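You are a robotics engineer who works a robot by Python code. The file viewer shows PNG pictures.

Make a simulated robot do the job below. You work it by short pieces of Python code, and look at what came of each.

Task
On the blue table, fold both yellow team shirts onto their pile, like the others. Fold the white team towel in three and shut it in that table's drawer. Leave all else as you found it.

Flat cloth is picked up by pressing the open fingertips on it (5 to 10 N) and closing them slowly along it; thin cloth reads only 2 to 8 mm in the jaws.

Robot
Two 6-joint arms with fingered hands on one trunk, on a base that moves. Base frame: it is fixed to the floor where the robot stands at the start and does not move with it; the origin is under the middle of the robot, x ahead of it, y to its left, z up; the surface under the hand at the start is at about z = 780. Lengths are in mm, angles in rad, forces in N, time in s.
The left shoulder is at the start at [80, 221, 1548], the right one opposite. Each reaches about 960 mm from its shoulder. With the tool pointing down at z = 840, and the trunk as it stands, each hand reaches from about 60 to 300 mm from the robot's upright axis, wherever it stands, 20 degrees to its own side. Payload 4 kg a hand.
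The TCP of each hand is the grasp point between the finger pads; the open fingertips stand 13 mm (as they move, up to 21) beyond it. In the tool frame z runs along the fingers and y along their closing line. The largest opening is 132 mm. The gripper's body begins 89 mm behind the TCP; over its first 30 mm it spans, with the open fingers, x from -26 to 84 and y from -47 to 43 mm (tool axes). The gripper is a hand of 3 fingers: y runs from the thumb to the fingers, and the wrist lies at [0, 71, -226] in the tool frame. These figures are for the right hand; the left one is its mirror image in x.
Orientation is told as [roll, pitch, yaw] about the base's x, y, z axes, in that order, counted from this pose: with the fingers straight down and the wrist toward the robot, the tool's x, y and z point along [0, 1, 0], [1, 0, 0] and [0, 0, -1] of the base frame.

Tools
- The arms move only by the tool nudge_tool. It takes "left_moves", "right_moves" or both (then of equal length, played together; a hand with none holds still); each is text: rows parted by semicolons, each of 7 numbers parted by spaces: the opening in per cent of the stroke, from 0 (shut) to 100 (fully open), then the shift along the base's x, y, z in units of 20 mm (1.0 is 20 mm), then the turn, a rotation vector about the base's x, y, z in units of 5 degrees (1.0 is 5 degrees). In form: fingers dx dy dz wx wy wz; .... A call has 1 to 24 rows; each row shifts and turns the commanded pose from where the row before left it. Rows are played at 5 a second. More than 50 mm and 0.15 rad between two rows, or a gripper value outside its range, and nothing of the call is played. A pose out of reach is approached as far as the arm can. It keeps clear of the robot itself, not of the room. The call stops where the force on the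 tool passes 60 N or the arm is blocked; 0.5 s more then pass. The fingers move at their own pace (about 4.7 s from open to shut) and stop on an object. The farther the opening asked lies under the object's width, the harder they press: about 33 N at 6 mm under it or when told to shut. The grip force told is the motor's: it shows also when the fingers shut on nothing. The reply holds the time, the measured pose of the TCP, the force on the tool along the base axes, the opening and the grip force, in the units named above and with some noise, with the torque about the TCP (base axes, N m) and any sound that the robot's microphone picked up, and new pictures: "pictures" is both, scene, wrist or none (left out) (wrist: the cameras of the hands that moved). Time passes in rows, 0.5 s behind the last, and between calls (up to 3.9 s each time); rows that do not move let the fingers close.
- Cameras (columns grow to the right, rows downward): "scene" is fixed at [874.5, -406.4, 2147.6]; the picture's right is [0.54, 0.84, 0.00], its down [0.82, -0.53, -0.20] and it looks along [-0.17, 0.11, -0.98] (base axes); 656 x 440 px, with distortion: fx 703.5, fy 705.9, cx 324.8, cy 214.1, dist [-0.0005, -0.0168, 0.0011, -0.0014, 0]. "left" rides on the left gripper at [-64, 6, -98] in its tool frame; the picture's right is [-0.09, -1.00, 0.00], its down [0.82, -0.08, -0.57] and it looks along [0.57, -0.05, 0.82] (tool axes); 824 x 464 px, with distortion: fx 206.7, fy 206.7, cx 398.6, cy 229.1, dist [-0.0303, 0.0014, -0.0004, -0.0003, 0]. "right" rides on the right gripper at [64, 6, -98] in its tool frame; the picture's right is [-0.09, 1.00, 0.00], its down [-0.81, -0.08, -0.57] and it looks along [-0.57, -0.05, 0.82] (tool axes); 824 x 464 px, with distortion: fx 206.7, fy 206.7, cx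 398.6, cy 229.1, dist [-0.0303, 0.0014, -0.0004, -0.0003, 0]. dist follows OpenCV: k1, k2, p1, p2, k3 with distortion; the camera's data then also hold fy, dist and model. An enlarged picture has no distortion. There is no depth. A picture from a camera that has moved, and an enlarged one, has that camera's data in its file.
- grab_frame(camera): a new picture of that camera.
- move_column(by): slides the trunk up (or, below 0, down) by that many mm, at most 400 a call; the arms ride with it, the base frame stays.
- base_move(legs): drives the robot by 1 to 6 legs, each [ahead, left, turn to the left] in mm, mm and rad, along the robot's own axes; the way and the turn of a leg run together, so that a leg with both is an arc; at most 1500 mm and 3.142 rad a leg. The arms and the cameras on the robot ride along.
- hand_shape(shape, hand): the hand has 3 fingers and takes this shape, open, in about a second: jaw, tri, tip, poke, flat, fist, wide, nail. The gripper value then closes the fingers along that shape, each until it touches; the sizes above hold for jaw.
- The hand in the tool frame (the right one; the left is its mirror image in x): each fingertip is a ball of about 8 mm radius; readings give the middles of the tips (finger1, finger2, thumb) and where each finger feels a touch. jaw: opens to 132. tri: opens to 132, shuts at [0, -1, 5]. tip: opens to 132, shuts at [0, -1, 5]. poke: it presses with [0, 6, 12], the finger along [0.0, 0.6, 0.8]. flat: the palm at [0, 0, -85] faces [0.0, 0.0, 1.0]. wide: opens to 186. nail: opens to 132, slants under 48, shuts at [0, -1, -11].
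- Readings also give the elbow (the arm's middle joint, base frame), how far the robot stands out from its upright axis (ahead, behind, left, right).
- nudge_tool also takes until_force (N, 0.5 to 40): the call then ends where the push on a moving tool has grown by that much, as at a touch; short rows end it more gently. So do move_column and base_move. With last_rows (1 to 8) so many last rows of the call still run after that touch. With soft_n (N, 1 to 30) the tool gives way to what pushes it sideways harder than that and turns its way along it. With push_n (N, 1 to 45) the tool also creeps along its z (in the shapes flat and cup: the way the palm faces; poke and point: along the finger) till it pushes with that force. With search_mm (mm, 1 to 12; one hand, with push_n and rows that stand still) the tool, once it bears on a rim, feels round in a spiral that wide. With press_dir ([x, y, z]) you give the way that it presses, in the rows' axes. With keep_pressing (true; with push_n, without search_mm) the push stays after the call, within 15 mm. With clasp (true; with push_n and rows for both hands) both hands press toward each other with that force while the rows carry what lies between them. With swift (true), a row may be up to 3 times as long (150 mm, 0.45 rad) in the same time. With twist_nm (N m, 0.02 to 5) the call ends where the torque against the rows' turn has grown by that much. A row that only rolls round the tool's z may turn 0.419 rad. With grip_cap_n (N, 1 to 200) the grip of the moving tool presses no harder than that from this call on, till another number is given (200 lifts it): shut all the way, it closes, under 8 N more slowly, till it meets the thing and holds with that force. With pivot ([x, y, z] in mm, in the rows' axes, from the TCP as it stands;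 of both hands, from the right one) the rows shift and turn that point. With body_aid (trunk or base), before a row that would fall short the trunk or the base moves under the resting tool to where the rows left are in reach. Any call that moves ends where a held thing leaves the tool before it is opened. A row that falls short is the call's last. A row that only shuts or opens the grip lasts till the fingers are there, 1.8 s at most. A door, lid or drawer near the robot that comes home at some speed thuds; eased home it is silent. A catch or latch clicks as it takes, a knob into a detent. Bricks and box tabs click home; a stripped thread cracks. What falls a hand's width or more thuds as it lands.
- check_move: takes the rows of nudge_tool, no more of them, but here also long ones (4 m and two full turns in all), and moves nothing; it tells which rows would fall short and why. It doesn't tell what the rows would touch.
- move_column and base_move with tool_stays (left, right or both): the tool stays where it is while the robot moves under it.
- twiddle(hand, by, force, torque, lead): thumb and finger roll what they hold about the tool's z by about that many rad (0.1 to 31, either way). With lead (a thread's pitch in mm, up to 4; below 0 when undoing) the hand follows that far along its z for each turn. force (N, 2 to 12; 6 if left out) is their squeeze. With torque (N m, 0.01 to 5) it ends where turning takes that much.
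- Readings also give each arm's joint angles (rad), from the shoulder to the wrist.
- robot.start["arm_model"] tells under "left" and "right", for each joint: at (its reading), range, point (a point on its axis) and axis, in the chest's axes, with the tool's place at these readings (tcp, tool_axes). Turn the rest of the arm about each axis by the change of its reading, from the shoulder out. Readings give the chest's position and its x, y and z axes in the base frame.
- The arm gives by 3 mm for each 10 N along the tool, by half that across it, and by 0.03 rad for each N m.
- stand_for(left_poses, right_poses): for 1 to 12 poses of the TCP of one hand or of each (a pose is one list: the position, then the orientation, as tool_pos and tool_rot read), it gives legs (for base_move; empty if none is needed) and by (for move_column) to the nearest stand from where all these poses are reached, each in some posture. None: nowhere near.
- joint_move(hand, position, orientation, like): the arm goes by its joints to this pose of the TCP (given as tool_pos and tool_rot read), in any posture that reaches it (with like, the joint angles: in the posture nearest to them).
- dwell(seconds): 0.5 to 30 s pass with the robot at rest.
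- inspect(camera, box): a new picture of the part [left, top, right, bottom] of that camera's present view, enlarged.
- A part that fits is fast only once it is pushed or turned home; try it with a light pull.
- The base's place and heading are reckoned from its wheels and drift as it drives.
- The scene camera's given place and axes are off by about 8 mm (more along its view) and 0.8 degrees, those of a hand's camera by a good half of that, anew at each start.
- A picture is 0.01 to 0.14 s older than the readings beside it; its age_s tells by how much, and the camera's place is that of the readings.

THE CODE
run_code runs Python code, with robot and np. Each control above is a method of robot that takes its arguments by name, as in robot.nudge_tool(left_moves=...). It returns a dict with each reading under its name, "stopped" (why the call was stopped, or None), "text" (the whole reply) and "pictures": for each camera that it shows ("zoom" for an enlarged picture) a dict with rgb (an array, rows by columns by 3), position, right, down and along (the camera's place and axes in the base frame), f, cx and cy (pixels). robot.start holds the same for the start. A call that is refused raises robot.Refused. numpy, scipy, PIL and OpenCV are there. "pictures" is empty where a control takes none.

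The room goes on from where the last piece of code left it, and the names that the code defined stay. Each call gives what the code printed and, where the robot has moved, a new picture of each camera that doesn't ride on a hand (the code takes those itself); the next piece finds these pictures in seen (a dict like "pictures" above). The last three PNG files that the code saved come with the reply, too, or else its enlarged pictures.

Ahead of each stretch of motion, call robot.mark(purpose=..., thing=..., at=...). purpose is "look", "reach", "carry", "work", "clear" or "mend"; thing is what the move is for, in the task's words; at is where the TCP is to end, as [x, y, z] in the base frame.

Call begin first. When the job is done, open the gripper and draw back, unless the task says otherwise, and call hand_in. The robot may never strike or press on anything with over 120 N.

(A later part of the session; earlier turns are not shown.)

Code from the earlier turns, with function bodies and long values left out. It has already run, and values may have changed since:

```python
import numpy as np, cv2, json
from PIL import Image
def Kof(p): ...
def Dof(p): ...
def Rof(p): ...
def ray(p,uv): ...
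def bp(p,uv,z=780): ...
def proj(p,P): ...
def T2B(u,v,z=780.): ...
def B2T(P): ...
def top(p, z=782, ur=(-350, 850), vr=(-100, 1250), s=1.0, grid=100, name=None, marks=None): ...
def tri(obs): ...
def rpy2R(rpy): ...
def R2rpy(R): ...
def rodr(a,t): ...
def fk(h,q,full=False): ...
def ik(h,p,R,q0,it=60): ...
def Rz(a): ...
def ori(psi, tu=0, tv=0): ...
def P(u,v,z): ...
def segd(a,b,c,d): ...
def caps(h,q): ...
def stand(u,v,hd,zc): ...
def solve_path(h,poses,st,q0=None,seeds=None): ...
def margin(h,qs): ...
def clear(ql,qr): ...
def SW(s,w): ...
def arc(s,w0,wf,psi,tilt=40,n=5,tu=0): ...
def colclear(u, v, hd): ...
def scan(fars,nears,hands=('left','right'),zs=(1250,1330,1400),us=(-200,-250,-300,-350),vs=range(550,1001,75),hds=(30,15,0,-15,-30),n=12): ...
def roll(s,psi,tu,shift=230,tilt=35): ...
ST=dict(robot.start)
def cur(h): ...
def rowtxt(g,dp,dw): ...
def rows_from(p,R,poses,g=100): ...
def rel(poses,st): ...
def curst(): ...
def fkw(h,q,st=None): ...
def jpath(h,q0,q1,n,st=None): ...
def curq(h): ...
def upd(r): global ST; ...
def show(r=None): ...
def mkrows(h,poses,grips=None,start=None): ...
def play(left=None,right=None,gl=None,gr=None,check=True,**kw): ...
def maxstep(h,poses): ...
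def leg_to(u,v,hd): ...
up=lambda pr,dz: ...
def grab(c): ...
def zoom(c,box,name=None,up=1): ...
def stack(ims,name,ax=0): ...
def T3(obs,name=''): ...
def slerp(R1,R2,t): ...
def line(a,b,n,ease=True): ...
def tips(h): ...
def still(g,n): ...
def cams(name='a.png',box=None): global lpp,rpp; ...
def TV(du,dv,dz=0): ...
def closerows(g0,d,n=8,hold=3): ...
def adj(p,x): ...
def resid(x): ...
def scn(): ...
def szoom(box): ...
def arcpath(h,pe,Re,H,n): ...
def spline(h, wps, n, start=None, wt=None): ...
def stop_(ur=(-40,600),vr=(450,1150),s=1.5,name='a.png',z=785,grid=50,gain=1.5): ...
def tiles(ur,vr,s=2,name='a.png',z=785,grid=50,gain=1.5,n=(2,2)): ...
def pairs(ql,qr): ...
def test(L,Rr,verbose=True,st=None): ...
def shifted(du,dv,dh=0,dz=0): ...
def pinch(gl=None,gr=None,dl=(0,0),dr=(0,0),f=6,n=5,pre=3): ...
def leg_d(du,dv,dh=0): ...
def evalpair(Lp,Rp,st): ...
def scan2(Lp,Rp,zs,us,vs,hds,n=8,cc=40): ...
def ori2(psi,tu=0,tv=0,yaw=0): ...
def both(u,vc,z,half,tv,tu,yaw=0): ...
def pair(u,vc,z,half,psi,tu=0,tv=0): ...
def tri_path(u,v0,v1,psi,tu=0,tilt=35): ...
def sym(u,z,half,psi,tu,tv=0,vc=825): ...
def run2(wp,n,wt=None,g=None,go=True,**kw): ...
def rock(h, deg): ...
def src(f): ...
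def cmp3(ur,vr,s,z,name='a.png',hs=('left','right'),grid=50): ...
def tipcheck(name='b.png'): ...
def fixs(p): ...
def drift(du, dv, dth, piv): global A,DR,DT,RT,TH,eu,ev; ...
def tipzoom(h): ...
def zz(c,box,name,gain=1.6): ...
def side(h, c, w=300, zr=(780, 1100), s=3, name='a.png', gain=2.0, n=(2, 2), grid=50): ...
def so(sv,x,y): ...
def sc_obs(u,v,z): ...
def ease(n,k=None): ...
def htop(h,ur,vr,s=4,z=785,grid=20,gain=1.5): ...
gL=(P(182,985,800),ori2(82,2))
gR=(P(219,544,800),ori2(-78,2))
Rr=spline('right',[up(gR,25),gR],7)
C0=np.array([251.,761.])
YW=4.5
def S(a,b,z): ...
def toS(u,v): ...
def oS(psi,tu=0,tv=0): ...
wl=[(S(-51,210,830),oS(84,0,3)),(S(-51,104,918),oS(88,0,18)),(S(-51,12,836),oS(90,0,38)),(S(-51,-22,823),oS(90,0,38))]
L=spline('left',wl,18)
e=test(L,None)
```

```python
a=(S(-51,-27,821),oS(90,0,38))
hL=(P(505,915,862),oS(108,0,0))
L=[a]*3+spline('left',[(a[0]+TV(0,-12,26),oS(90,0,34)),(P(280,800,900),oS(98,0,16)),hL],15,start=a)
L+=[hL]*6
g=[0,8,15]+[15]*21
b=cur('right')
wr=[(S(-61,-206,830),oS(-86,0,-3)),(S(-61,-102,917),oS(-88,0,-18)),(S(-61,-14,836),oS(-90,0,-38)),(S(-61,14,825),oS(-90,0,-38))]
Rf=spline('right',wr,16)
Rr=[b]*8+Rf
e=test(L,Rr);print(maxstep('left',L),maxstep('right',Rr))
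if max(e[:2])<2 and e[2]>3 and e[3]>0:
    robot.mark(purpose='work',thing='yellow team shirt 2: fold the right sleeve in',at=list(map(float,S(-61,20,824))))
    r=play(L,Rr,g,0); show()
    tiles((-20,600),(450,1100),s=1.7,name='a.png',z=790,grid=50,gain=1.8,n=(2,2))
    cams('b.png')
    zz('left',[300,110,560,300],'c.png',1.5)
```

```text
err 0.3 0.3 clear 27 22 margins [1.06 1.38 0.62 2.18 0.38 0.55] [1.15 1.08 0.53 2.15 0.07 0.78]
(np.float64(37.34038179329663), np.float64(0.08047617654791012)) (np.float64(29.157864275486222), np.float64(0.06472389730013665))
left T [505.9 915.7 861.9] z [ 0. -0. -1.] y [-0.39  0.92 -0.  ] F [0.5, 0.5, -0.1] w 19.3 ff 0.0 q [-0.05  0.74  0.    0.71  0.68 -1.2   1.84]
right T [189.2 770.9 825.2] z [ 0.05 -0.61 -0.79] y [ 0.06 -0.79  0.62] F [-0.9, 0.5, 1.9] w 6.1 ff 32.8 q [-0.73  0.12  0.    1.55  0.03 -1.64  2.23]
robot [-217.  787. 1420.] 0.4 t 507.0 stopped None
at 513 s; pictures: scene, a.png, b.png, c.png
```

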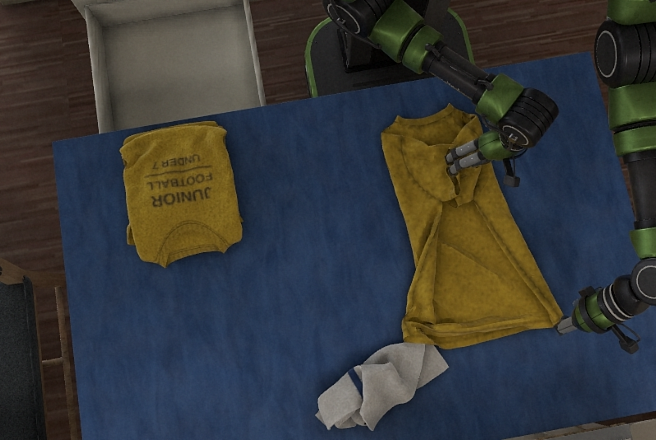

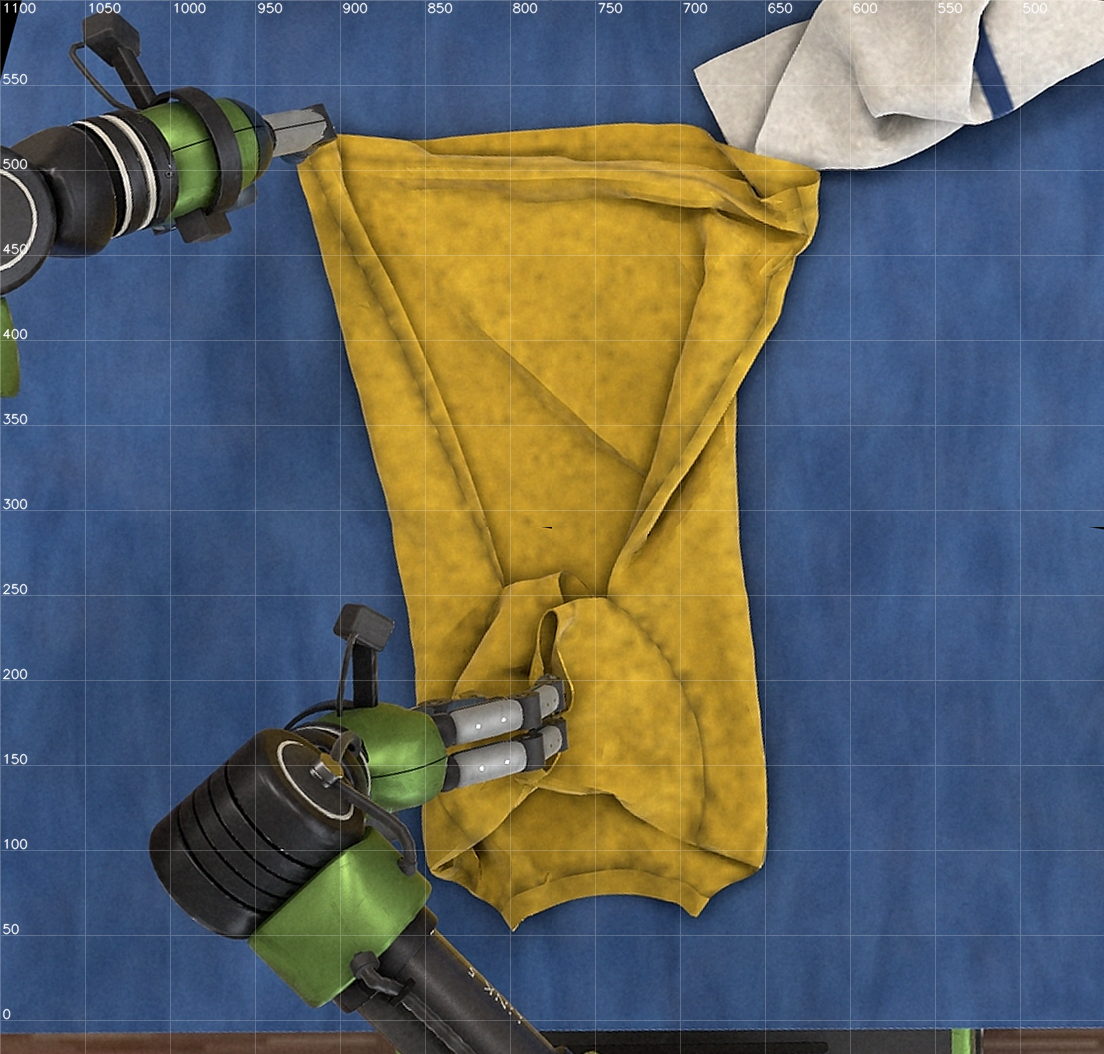

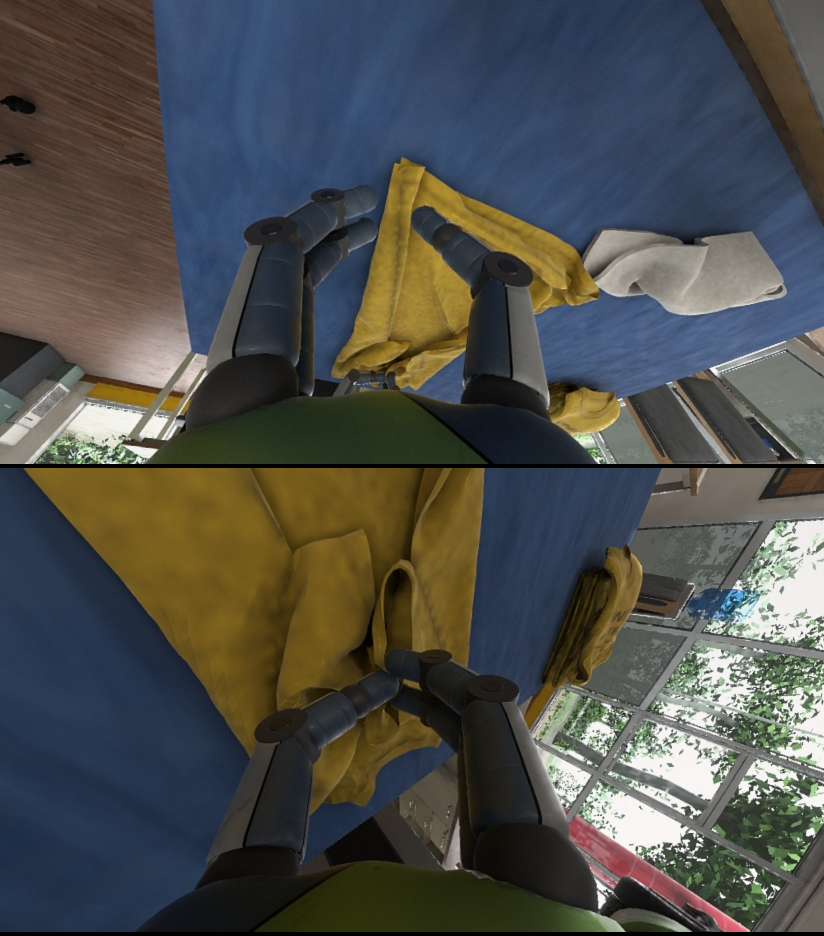

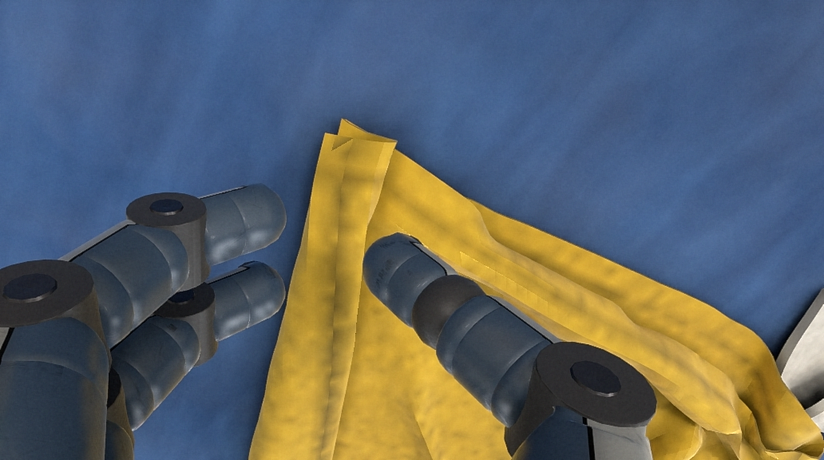

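```python
b=(S(-61,20,823),oS(-90,0,-38))
hR=(P(470,628,868),oS(-112,0,0))
Rr=[b]*3+spline('right',[(b[0]+TV(0,10,26),oS(-90,0,-34)),(P(270,735,900),oS(-100,0,-15)),hR],15,start=b)
e=test(None,Rr);print(maxstep('right',Rr))
if max(e[:2])<2 and e[2]>3 and e[3]>0:
    robot.mark(purpose='reach',thing='yellow team shirt 2 (hem corners)',at=list(map(float,P(480,630,805))))
    r=play(None,Rr,None,[0,8,16]+[16]*15); show()
    tiles((-20,600),(450,1100),s=1.7,name='a.png',z=790,grid=50,gain=1.8,n=(2,2))
    zr=zz('right',[260,90,520,280],'b.png',1.5)
    zl=zz('left',[360,135,470,215],'c.png',1.5)
    sp=scn()
```

```text
err 0 0.3 clear 56 23 margins [1.82 1.43 0.68 2.19 0.81 1.16] [1.14 1.27 0.78 2.18 0.31 0.77]
(np.float64(33.956370957669364), np.float64(0.08641944226051114))
left T [506.1 914.9 861.8] z [ 0. -0. -1.] y [-0.39  0.92 -0.  ] F [0.0, 0.2, -0.4] w 19.3 ff 0.0 q [-0.05  0.73  0.    0.73  0.67 -1.2   1.84]
right T [470.5 628.  868.1] z [-0. -0. -1.] y [-0.31 -0.95  0.  ] F [-0.2, -0.2, 0.1] w 21.2 ff 0.0 q [ 0.02  0.59  0.    1.    0.67 -1.39  1.81]
robot [-217.  787. 1420.] 0.4 t 517.8 stopped None
at 518 s; pictures: scene, a.png, b.png, c.png
```

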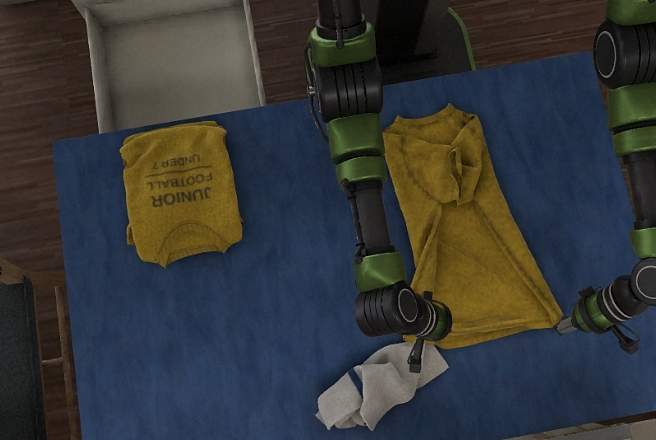

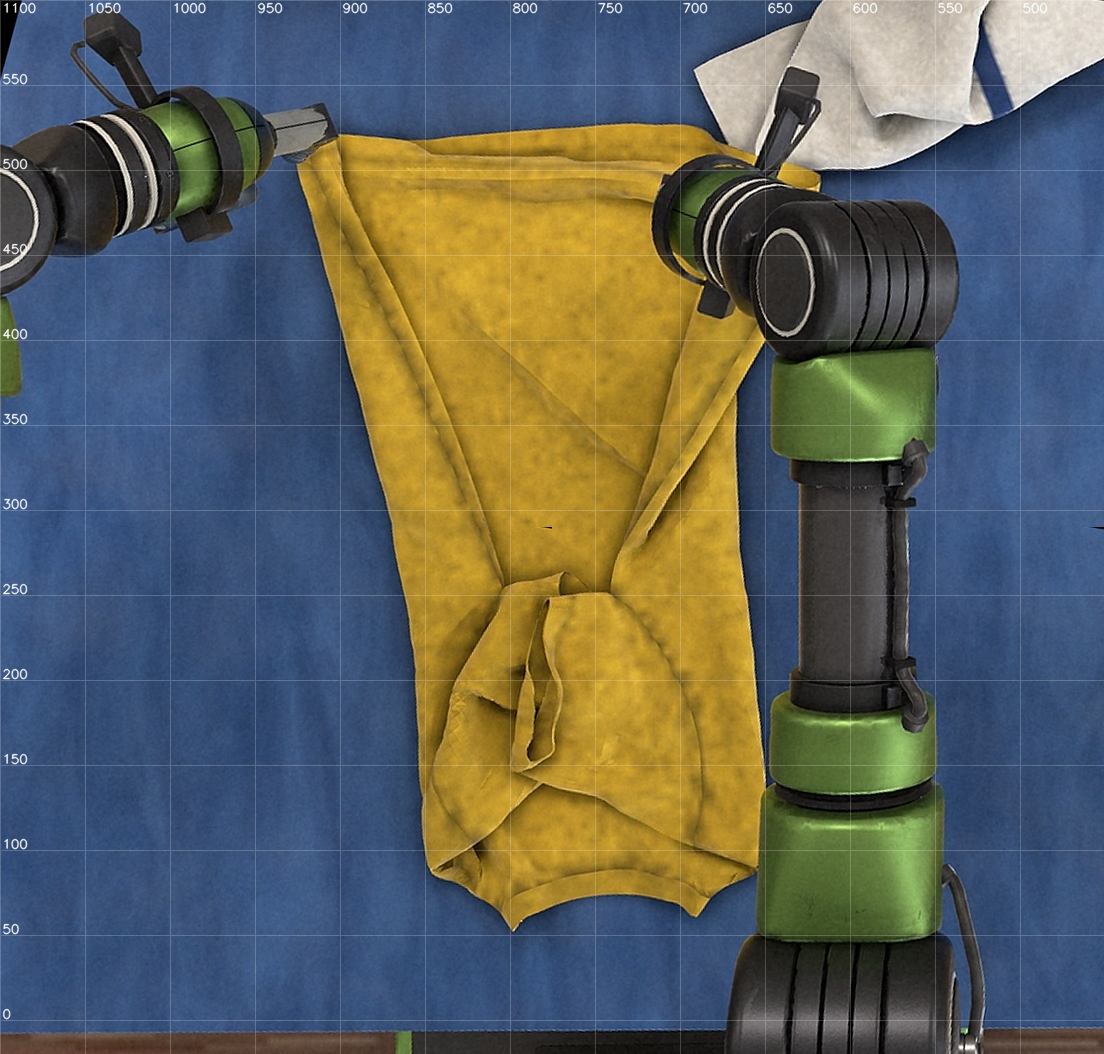

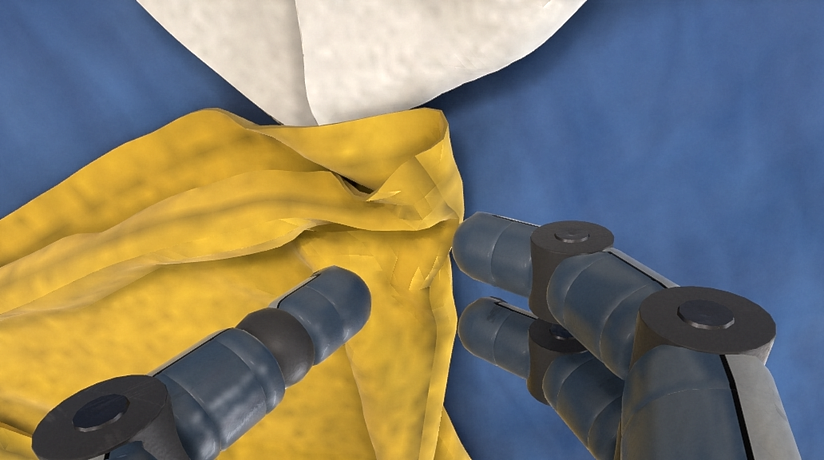

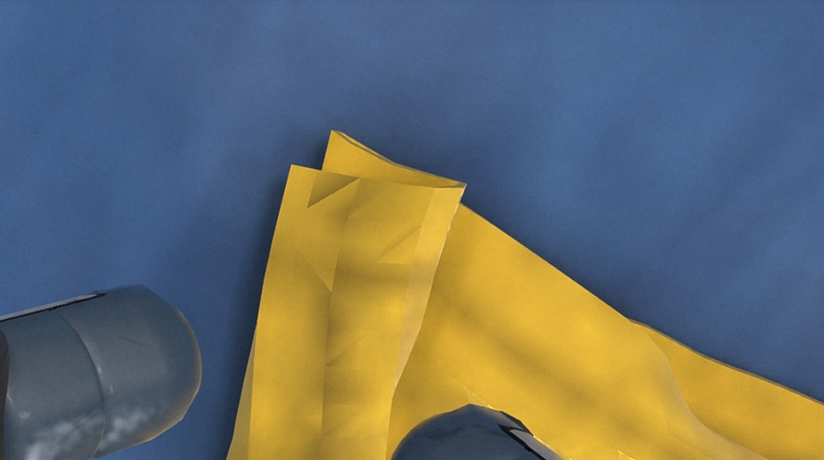

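```python
T3([sc_obs(515,926,790),(zl,(290,165))],'L top outer')
T3([sc_obs(526,903,790),(zl,(465,186))],'L inner fold')
T3([sc_obs(522,921,790),(zl,(332,130))],'L bottom fold')
zr2=zz('right',[350,115,430,200],'b.png',1.5)
zl2=zz('left',[530,240,620,320],'c.png',1.6)
T3([sc_obs(499,618,790),(zr,(443,110))],'R far tip')
T3([sc_obs(463,622,790),(zr,(462,221))],'R near tip')
zr3=zz('right',[0,150,200,330],'a.png',1.6)
```

```text
L top outer [515.6 924.1 794.2] [0.7 0.7]
L inner fold [525.8 901.  796.2] [0.1 0.1]
L bottom fold [522.3 920.5 791. ] [0.2 0.2]
R far tip [500.2 613.7 800.7] [3.3 3.3]
R near tip [463.3 619.9 795.8] [1.4 1.4]
at 518 s; pictures: b.png, c.png, a.png
```

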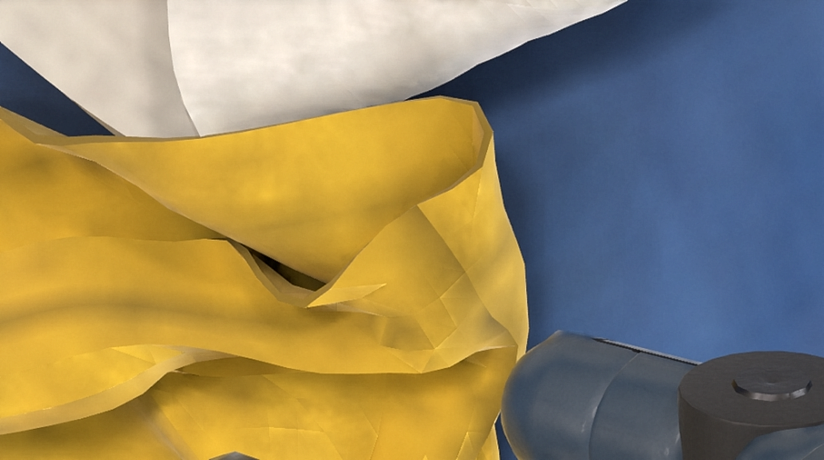

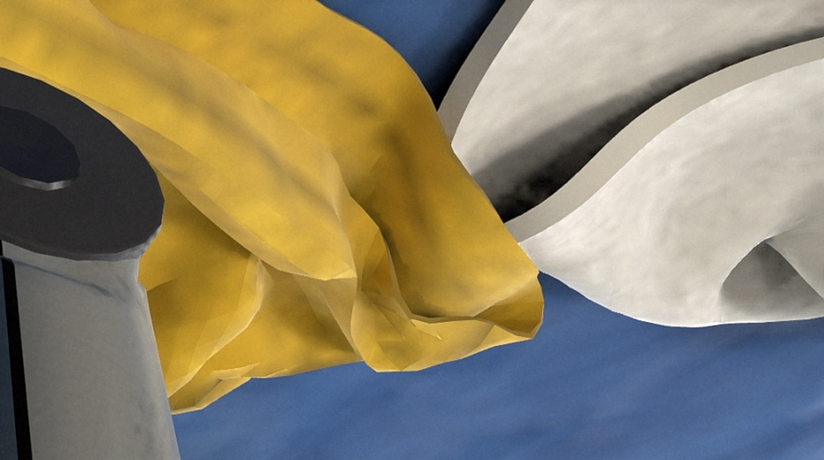

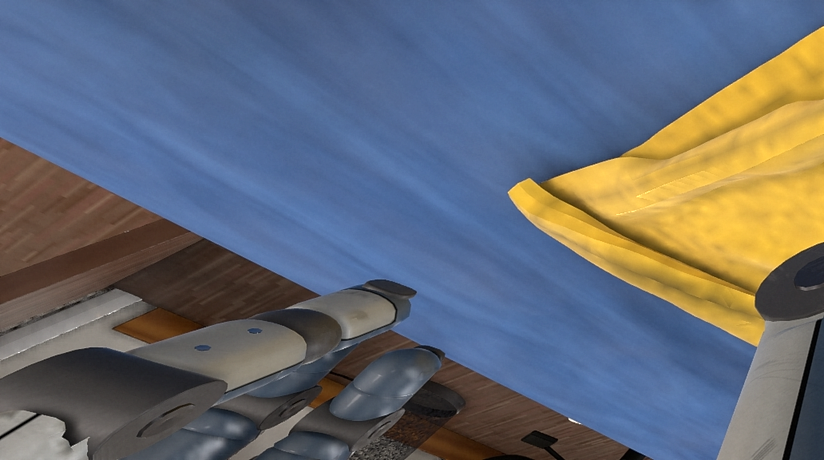

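```python
gL=(P(505,911,803),ori2(104,2)); gR=(P(479,628,806),ori2(-125,2))
L=line(cur('left'),gL,6);Rr=line(cur('right'),gR,6)
e=test(L,Rr)
if max(e[:2])<2:
    r=play(L,Rr,18,18); print(tips('left'),tips('right'))
    zz('left',[300,130,500,280],'b.png',1.5);zz('right',[300,130,500,280],'c.png',1.5)
```

```text
err 18.3 0.3 clear 175 191 margins [1.81 1.17 0.   2.02 0.85 1.21] [1.85 1.57 0.78 2.19 0.67 1.07]
at 518 s; pictures: none, as the robot has not moved
```

```python
st=curst(); st2=(st[0]+[0,0,-40],st[1])
print(evalpair([gL],[gR],st2)[:3])
print(evalpair([(S(272,62,800),oS(150,0,0))],[(S(272,-62,800),oS(-154,0,0))],st2))
r=upd(robot.move_column(by=-40))
L=line(cur('left'),gL,4);Rr=line(cur('right'),gR,4)
e=test(L,Rr)
if max(e[:2])<2:
    r=play(L,Rr,18,18); print(tips('left'),tips('right'))
    zz('left',[300,130,500,280],'b.png',1.5);zz('right',[300,130,500,280],'c.png',1.5)
```

```text
(174, 182, np.float64(0.23))
(14, 190, np.float64(0.2), array([[-0.23,  0.73,  0.  ,  0.65,  0.22, -0.71,  2.8 ]]), array([[-0.19,  0.77,  0.  ,  0.58,  0.34, -0.71,  2.62]]))
err 0.1 0.3 clear 174 183 margins [1.81 1.35 0.47 2.13 0.83 1.22] [1.85 1.57 0.94 2.19 0.68 0.98]
[[511.19 933.69 798.22]
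 [487.77 927.82 796.23]
 [509.66 891.47 799.4 ]] [[477.33 604.11 801.26]
 [458.01 617.81 800.35]
 [491.9  644.69 802.82]]
at 521 s; pictures: scene, b.png, c.png
```

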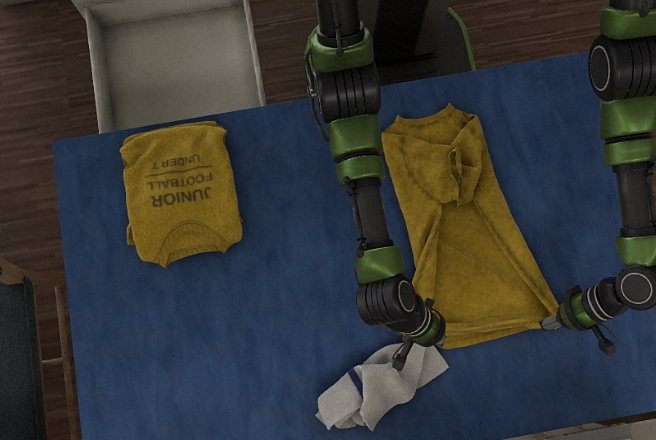

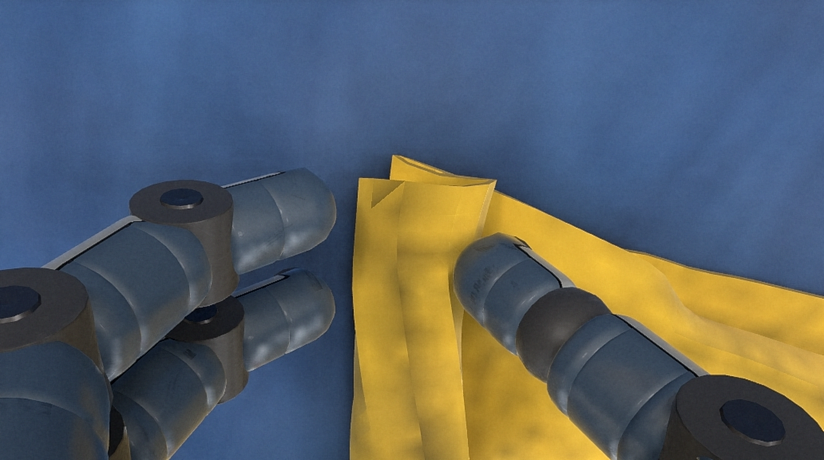

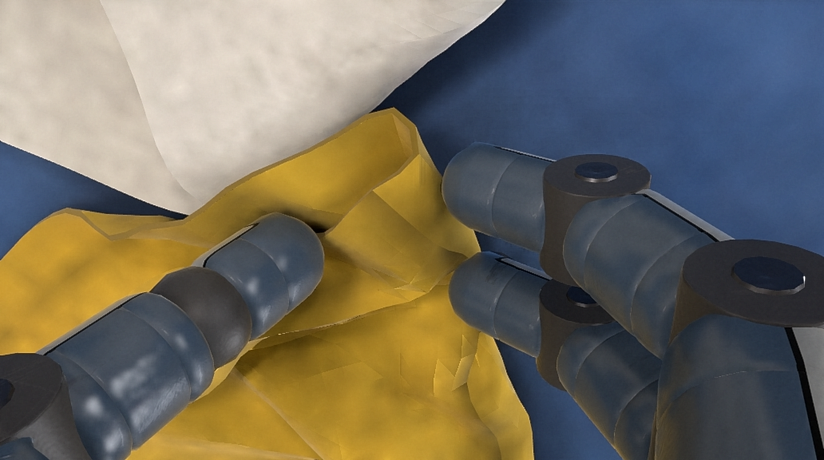

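```python
r=pinch(18,18,(0,0),(0,0),f=4,pre=3); print(ST['left_gripper_width'],ST['right_gripper_width']); show()
zz('left',[300,130,500,280],'b.png',1.5);zz('right',[300,130,500,280],'c.png',1.5)
```

```text
6.8 0.0
left T [505.3 911.3 793.8] z [ 0.03 -0.   -1.  ] y [-0.24  0.97 -0.01] F [-0.3, 0.4, 3.1] w 6.8 ff 33.5 q [-0.05  0.82  0.    0.48  0.74 -1.14  1.58]
right T [479.2 627.5 794.9] z [ 0.04 -0.   -1.  ] y [-0.57 -0.82 -0.02] F [-0.7, 0.1, 2.9] w 0.0 ff 33.0 q [ 0.    0.54  0.    0.97  0.63 -1.12  2.  ]
robot [-217.  787. 1380.] 0.4 t 528.0 stopped None
at 528 s; pictures: scene, b.png, c.png
```

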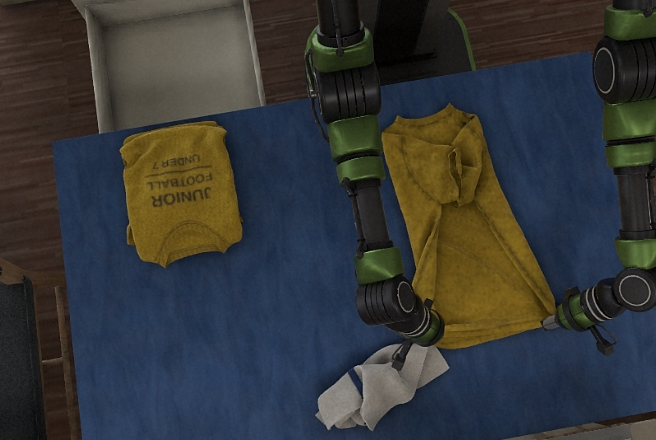

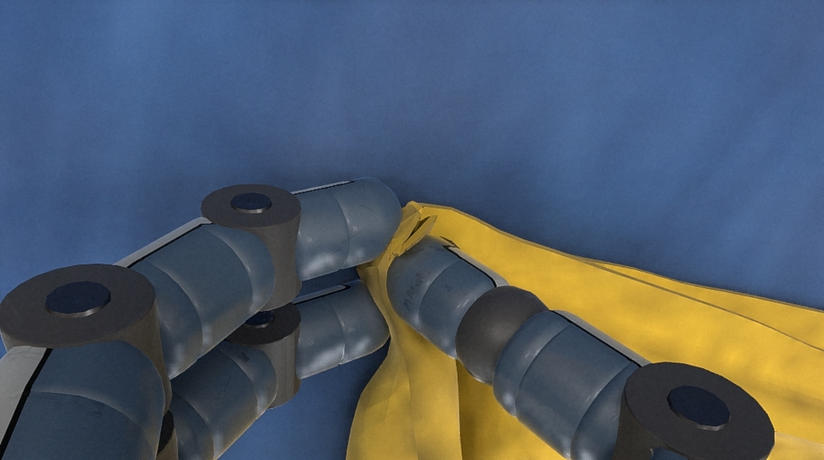

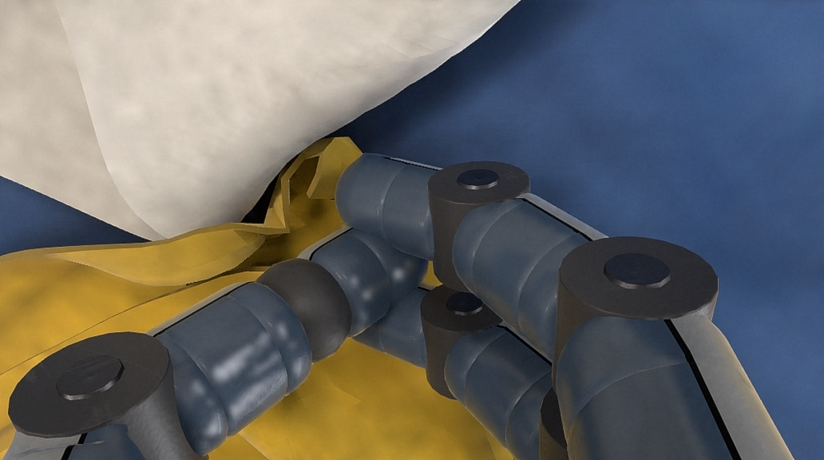

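```python
wl=[(S(266,124,812),oS(97,4,4)),(S(267,98,834),oS(94,6,15)),(S(268,60,815),oS(92,9,30))]
L=spline('left',wl,9); e=test(L,None); print(maxstep('left',L))
if max(e[:2])<2 and e[2]>3:
    robot.mark(purpose='work',thing='yellow team shirt 2: fold the left side in at the hem',at=list(map(float,wl[-1][0])))
    r=play(L,None,0,None); show()
    tiles((200,600),(560,980),s=2.5,name='a.png',z=790,grid=50,gain=1.8,n=(1,1))
    zz('left',[230,90,620,360],'b.png',1.5);zz('right',[0,130,300,400],'c.png',1.5)
```

```text
err 22.3 0 clear 56 182 margins [1.52 1.08 0.01 2.16 0.79 1.03] [1.87 1.62 0.94 2.24 0.89 1.  ]
(np.float64(14.510873392358846), np.float64(0.08024986369432306))
at 528 s; pictures: none, as the robot has not moved
```

```python
wl=[(S(266,124,812),oS(98,8,4)),(S(267,98,834),oS(97,14,15)),(S(268,60,816),oS(96,20,28))]
L=spline('left',wl,9); e=test(L,None); print(maxstep('left',L))
if max(e[:2])<2 and e[2]>3:
    robot.mark(purpose='work',thing='yellow team shirt 2: fold the left side in at the hem',at=list(map(float,wl[-1][0])))
    r=play(L,None,0,None); show()
    tiles((200,600),(560,980),s=2.5,name='a.png',z=790,grid=50,gain=1.8,n=(1,1))
    zz('left',[230,90,620,360],'b.png',1.5);zz('right',[0,130,300,400],'c.png',1.5)
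```

```text
err 0.1 0 clear 50 165 margins [1.5  1.38 0.53 2.16 0.83 0.94] [1.87 1.62 0.94 2.24 0.89 1.  ]
(np.float64(14.529549184482518), np.float64(0.08574597310367131))
left T [512.1 841.2 814.8] z [ 0.27  0.49 -0.83] y [-0.32  0.85  0.41] F [-0.5, 1.8, 0.9] w 6.8 ff 32.7 q [-0.37  0.71  0.    0.71  0.01 -0.96  2.06]
right T [479.5 627.5 794.7] z [ 0.04 -0.   -1.  ] y [-0.57 -0.82 -0.02] F [-0.4, 0.3, 3.2] w 0.0 ff 33.0 q [ 0.    0.54  0.    0.97  0.63 -1.12  2.  ]
robot [-217.  787. 1380.] 0.4 t 530.8 stopped None
at 531 s; pictures: scene, a.png, b.png, c.png
```

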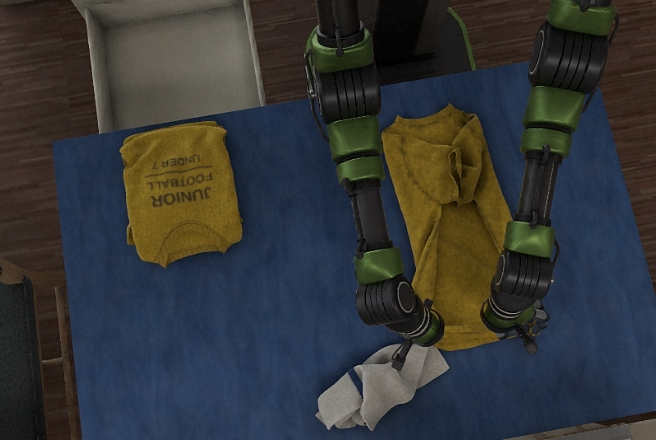

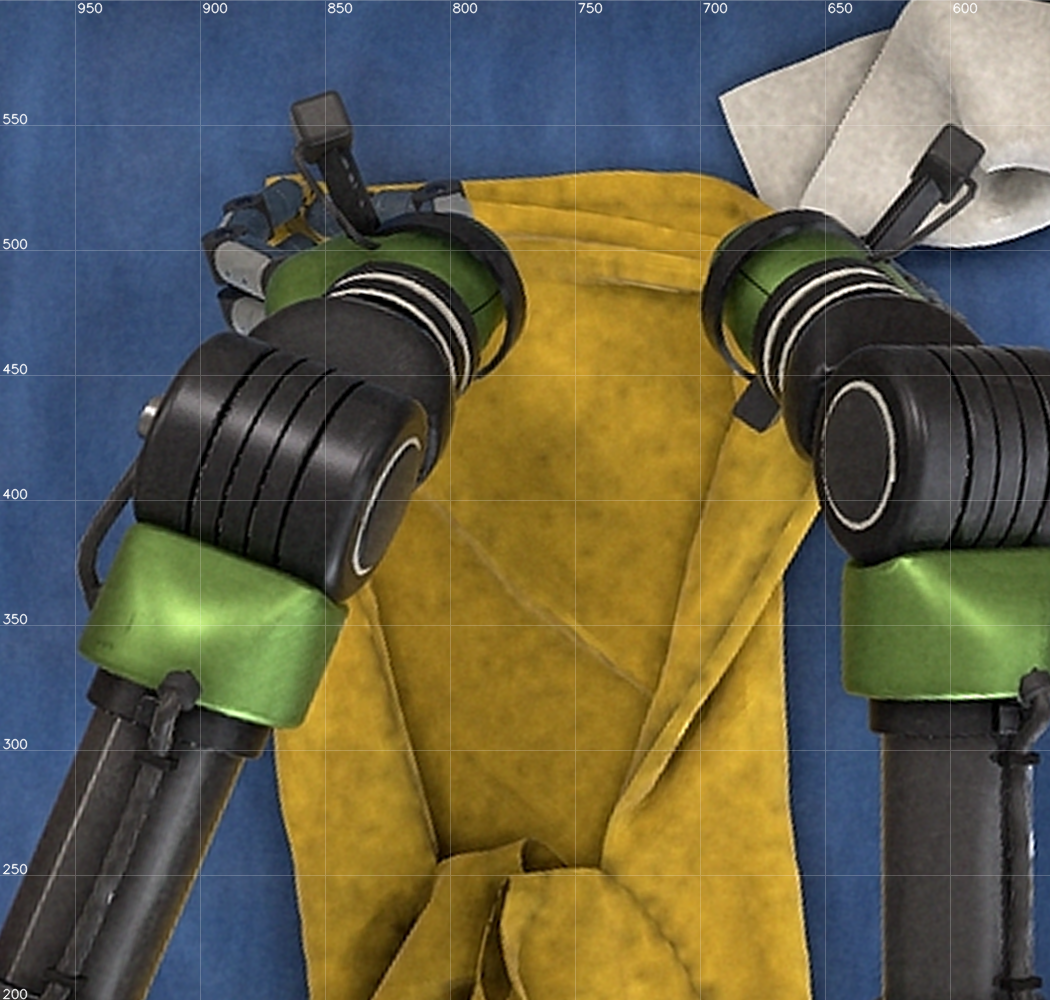

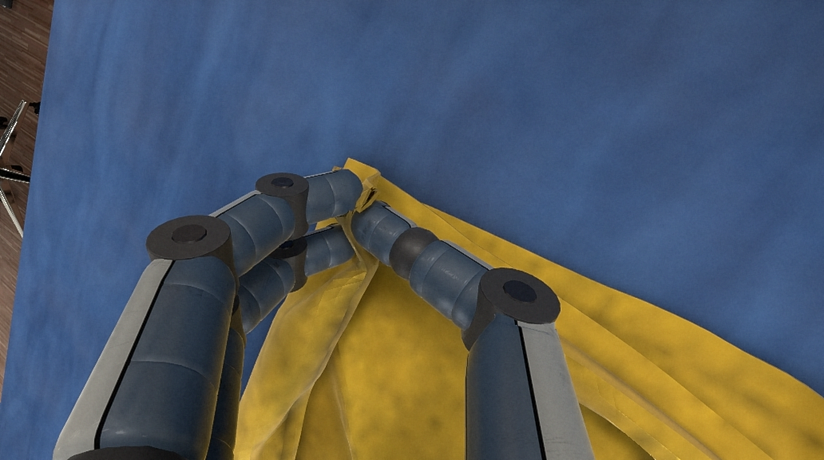

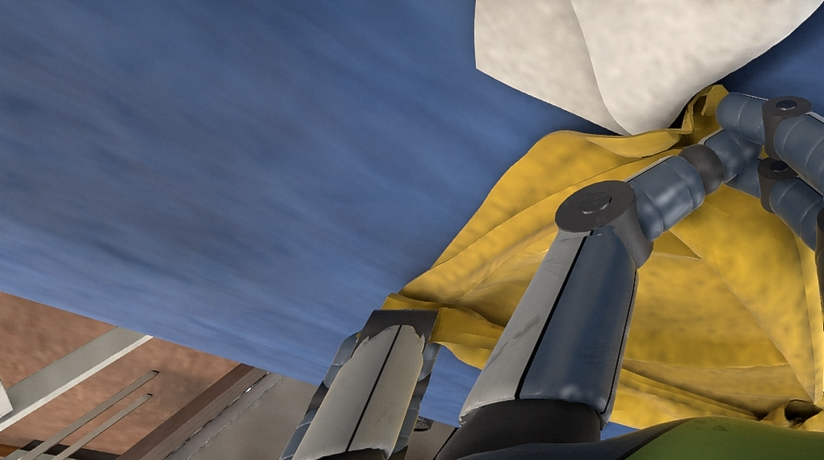

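```python
a=cur('left');b=cur('right')
hL=(P(505,925,875),oS(128,6,0))
L=[a]*3+spline('left',[(a[0]-a[1][:,2]*28,oS(97,18,25)),(P(500,860,878),oS(110,12,12)),hL],12,start=a)
hR=(P(476,627,835),ori2(-125,2))
Rr=line(b,(b[0]+[0,0,14],b[1]),2)+line((b[0]+[0,0,14],b[1]),hR,3); Rr+=[hR]*10
e=test(L,Rr);print(maxstep('left',L))
if max(e[:2])<2 and e[2]>3:
    robot.mark(purpose='mend',thing='yellow team shirt 2 (right hem corner)',at=list(map(float,hR[0])))
    r=play(L,Rr,[8,15,15]+[15]*12,[5,12]+[20]*13); show()
    tiles((200,600),(560,980),s=2.5,name='a.png',z=790,grid=50,gain=1.8,n=(1,1))
    zr=zz('right',[300,110,500,260],'b.png',1.5);zl=zz('left',[480,170,680,340],'c.png',1.5)
```

```text
err 0.4 0.3 clear 42 156 margins [1.49 1.43 0.62 2.36 0.83 0.74] [1.86 1.61 0.93 2.24 0.79 0.92]
(np.float64(15.987159381723426), np.float64(0.08662368946856962))
left T [505.6 926.6 874.8] z [ 0.1   0.01 -0.99] y [-0.67  0.74 -0.06] F [0.0, 0.3, -0.6] w 19.1 ff 0.0 q [-0.06  0.55  0.    1.18  0.51 -1.14  2.26]
right T [475.8 627.2 833.6] z [ 0.03 -0.   -1.  ] y [-0.57 -0.82 -0.02] F [0.0, -0.3, -0.4] w 26.5 ff 0.0 q [ 0.    0.51  0.    1.13  0.59 -1.22  2.09]
robot [-217.  787. 1380.] 0.4 t 534.4 stopped None
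at 534 s; pictures: scene, a.png, b.png, c.png
```

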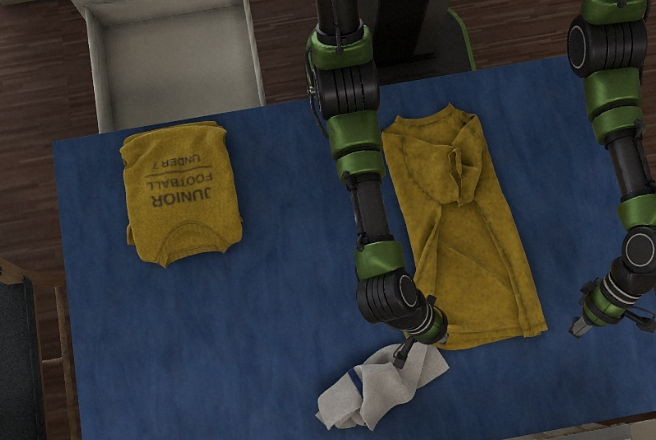

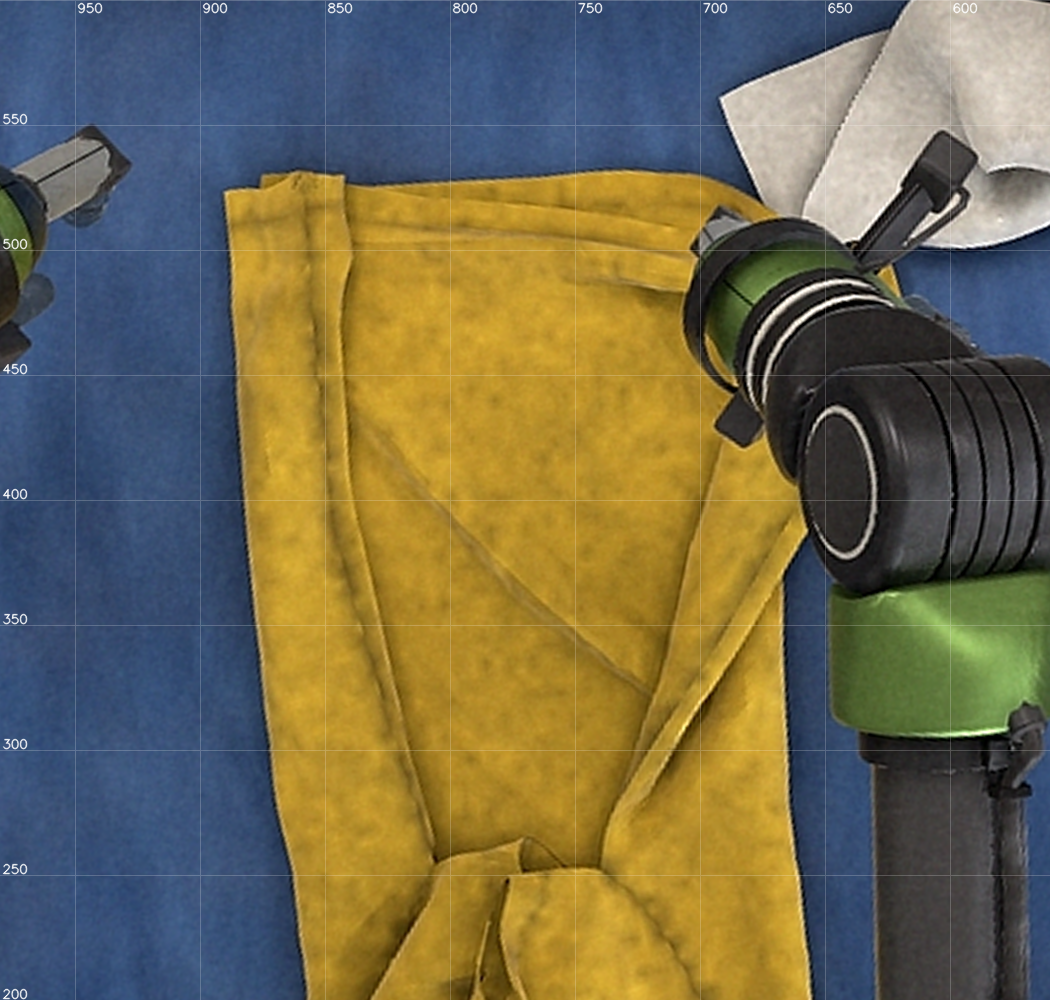

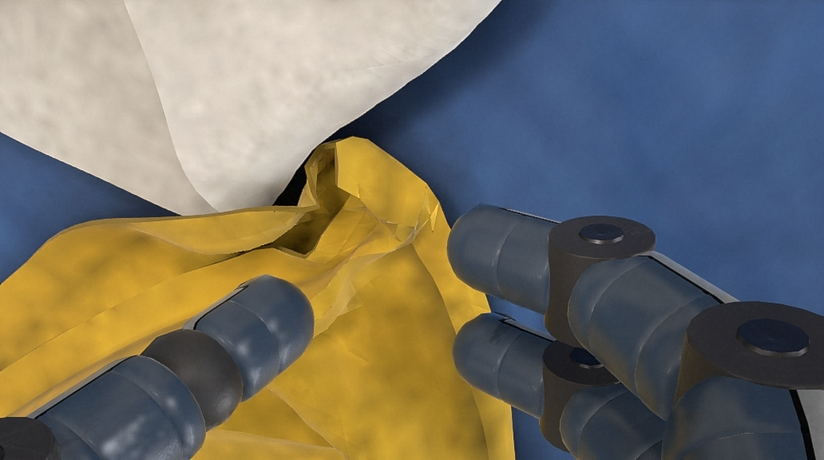

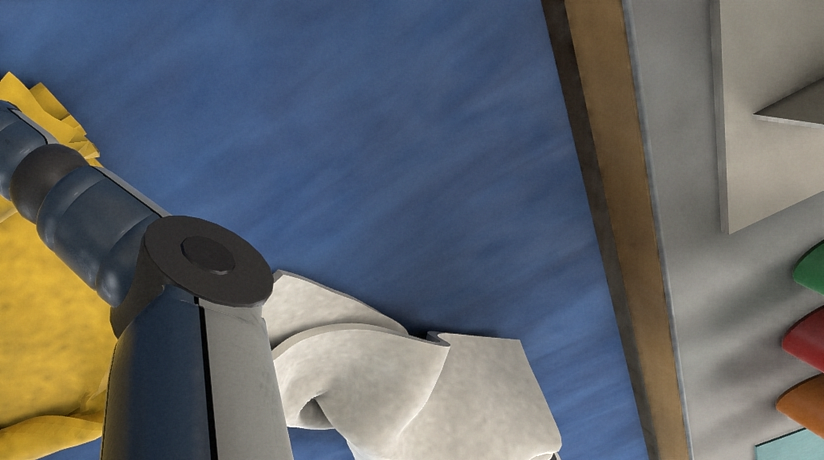

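```python
Image.fromarray(htop('right',(420,540),(570,710),6,790,10,1.6)).save('a.png')
zz('right',[360,135,440,210],'b.png',1.6)
```

```text
at 534 s; pictures: a.png, b.png
```

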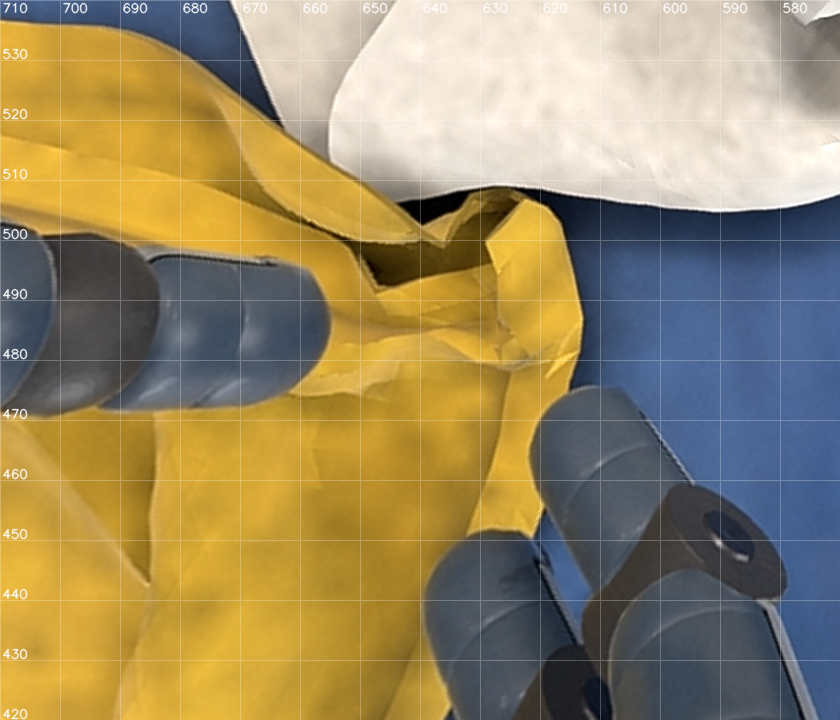

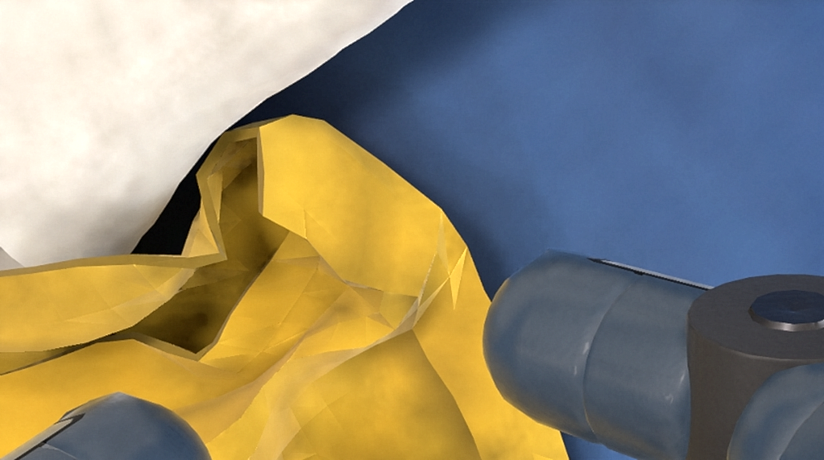

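```python
gR=(P(480,624,803),ori2(-98,2,7))
Rr=line(cur('right'),gR,5); e=test(None,Rr)
if max(e[:2])<2:
    r=play(None,Rr,None,19); print(tips('right'))
    zz('right',[300,130,500,280],'b.png',1.5)
    r=pinch(None,19,(0,0),(0,4),f=7,pre=4,n=6); show(); print(tips('right'))
    zz('right',[300,130,500,280],'c.png',1.5)
```

```text
err 0 0.1 clear 196 175 margins [1.81 1.62 1.15 2.36 0.86 0.74] [1.79 1.46 0.64 2.02 0.63 1.01]
[[489.42 603.45 795.17]
 [465.46 606.07 794.78]
 [483.54 646.18 801.1 ]]
left T [505.8 926.1 874.6] z [ 0.1   0.01 -0.99] y [-0.67  0.74 -0.06] F [0.0, 0.0, -0.4] w 19.1 ff 0.0 q [-0.06  0.55  0.    1.18  0.51 -1.14  2.26]
right T [483.  629.6 791.8] z [ 0.03  0.13 -0.99] y [-0.14 -0.98 -0.13] F [0.2, -1.1, 6.2] w 7.6 ff 33.4 q [ 0.06  0.72  0.    0.62  0.86 -1.34  1.44]
robot [-217.  787. 1380.] 0.4 t 540.2 stopped None
[[494.33 621.72 788.25]
 [470.2  626.09 788.68]
 [484.53 635.56 792.63]]
at 540 s; pictures: scene, b.png, c.png
```

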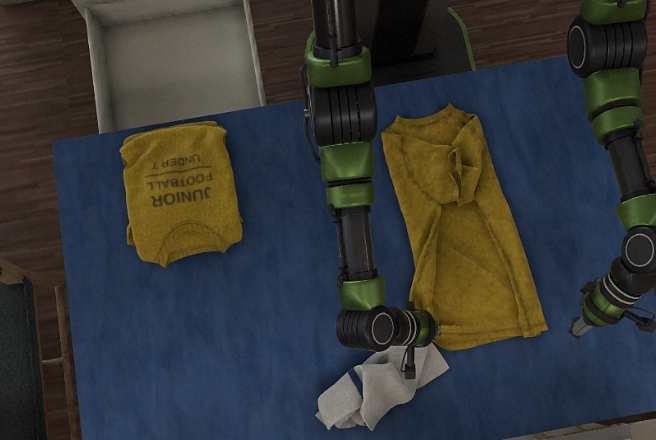

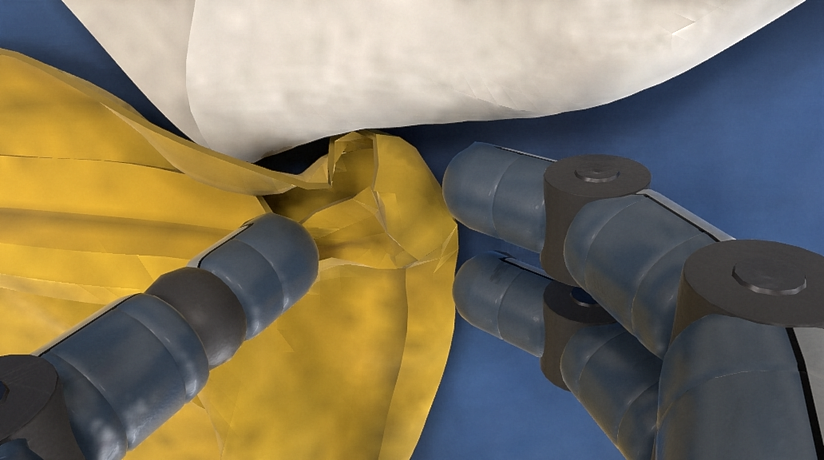

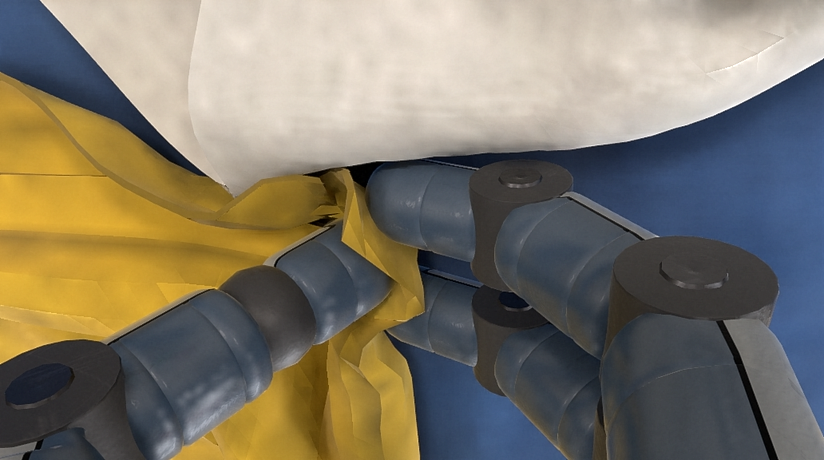

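```python
wr=[(P(478,630,824),ori2(-98,6,3)),(P(492,676,852),oS(-97,14,-14)),(S(252,-47,817),oS(-96,20,-28))]
Rr=spline('right',wr,12); e=test(None,Rr); print(maxstep('right',Rr))
if max(e[:2])<2 and e[2]>3:
    robot.mark(purpose='work',thing='yellow team shirt 2: fold the right side in at the hem',at=list(map(float,wr[-1][0])))
    r=play(None,Rr,None,0); show()
    tiles((200,600),(560,980),s=2.5,name='a.png',z=790,grid=50,gain=1.8,n=(1,1))
    zz('right',[200,90,620,380],'b.png',1.5);zz('left',[420,170,680,380],'c.png',1.5)
```

```text
err 0 0.1 clear 47 149 margins [1.81 1.61 1.15 2.36 0.87 0.74] [1.52 1.48 0.68 2.03 0.6  1.14]
(np.float64(17.0478253094048), np.float64(0.08543698107355299))
left T [505.7 926.7 874.6] z [ 0.1   0.01 -0.99] y [-0.67  0.74 -0.06] F [0.2, 0.7, -0.2] w 19.1 ff 0.0 q [-0.06  0.55  0.    1.18  0.51 -1.14  2.26]
right T [503.9 734.6 813.6] z [ 0.33 -0.45 -0.83] y [-0.19 -0.89  0.41] F [-0.4, 1.6, 2.3] w 7.4 ff 33.2 q [-0.35  0.62  0.    0.87  0.1  -1.04  1.87]
robot [-217.  787. 1380.] 0.4 t 543.2 stopped None
at 546 s; pictures: scene, a.png, b.png, c.png
```

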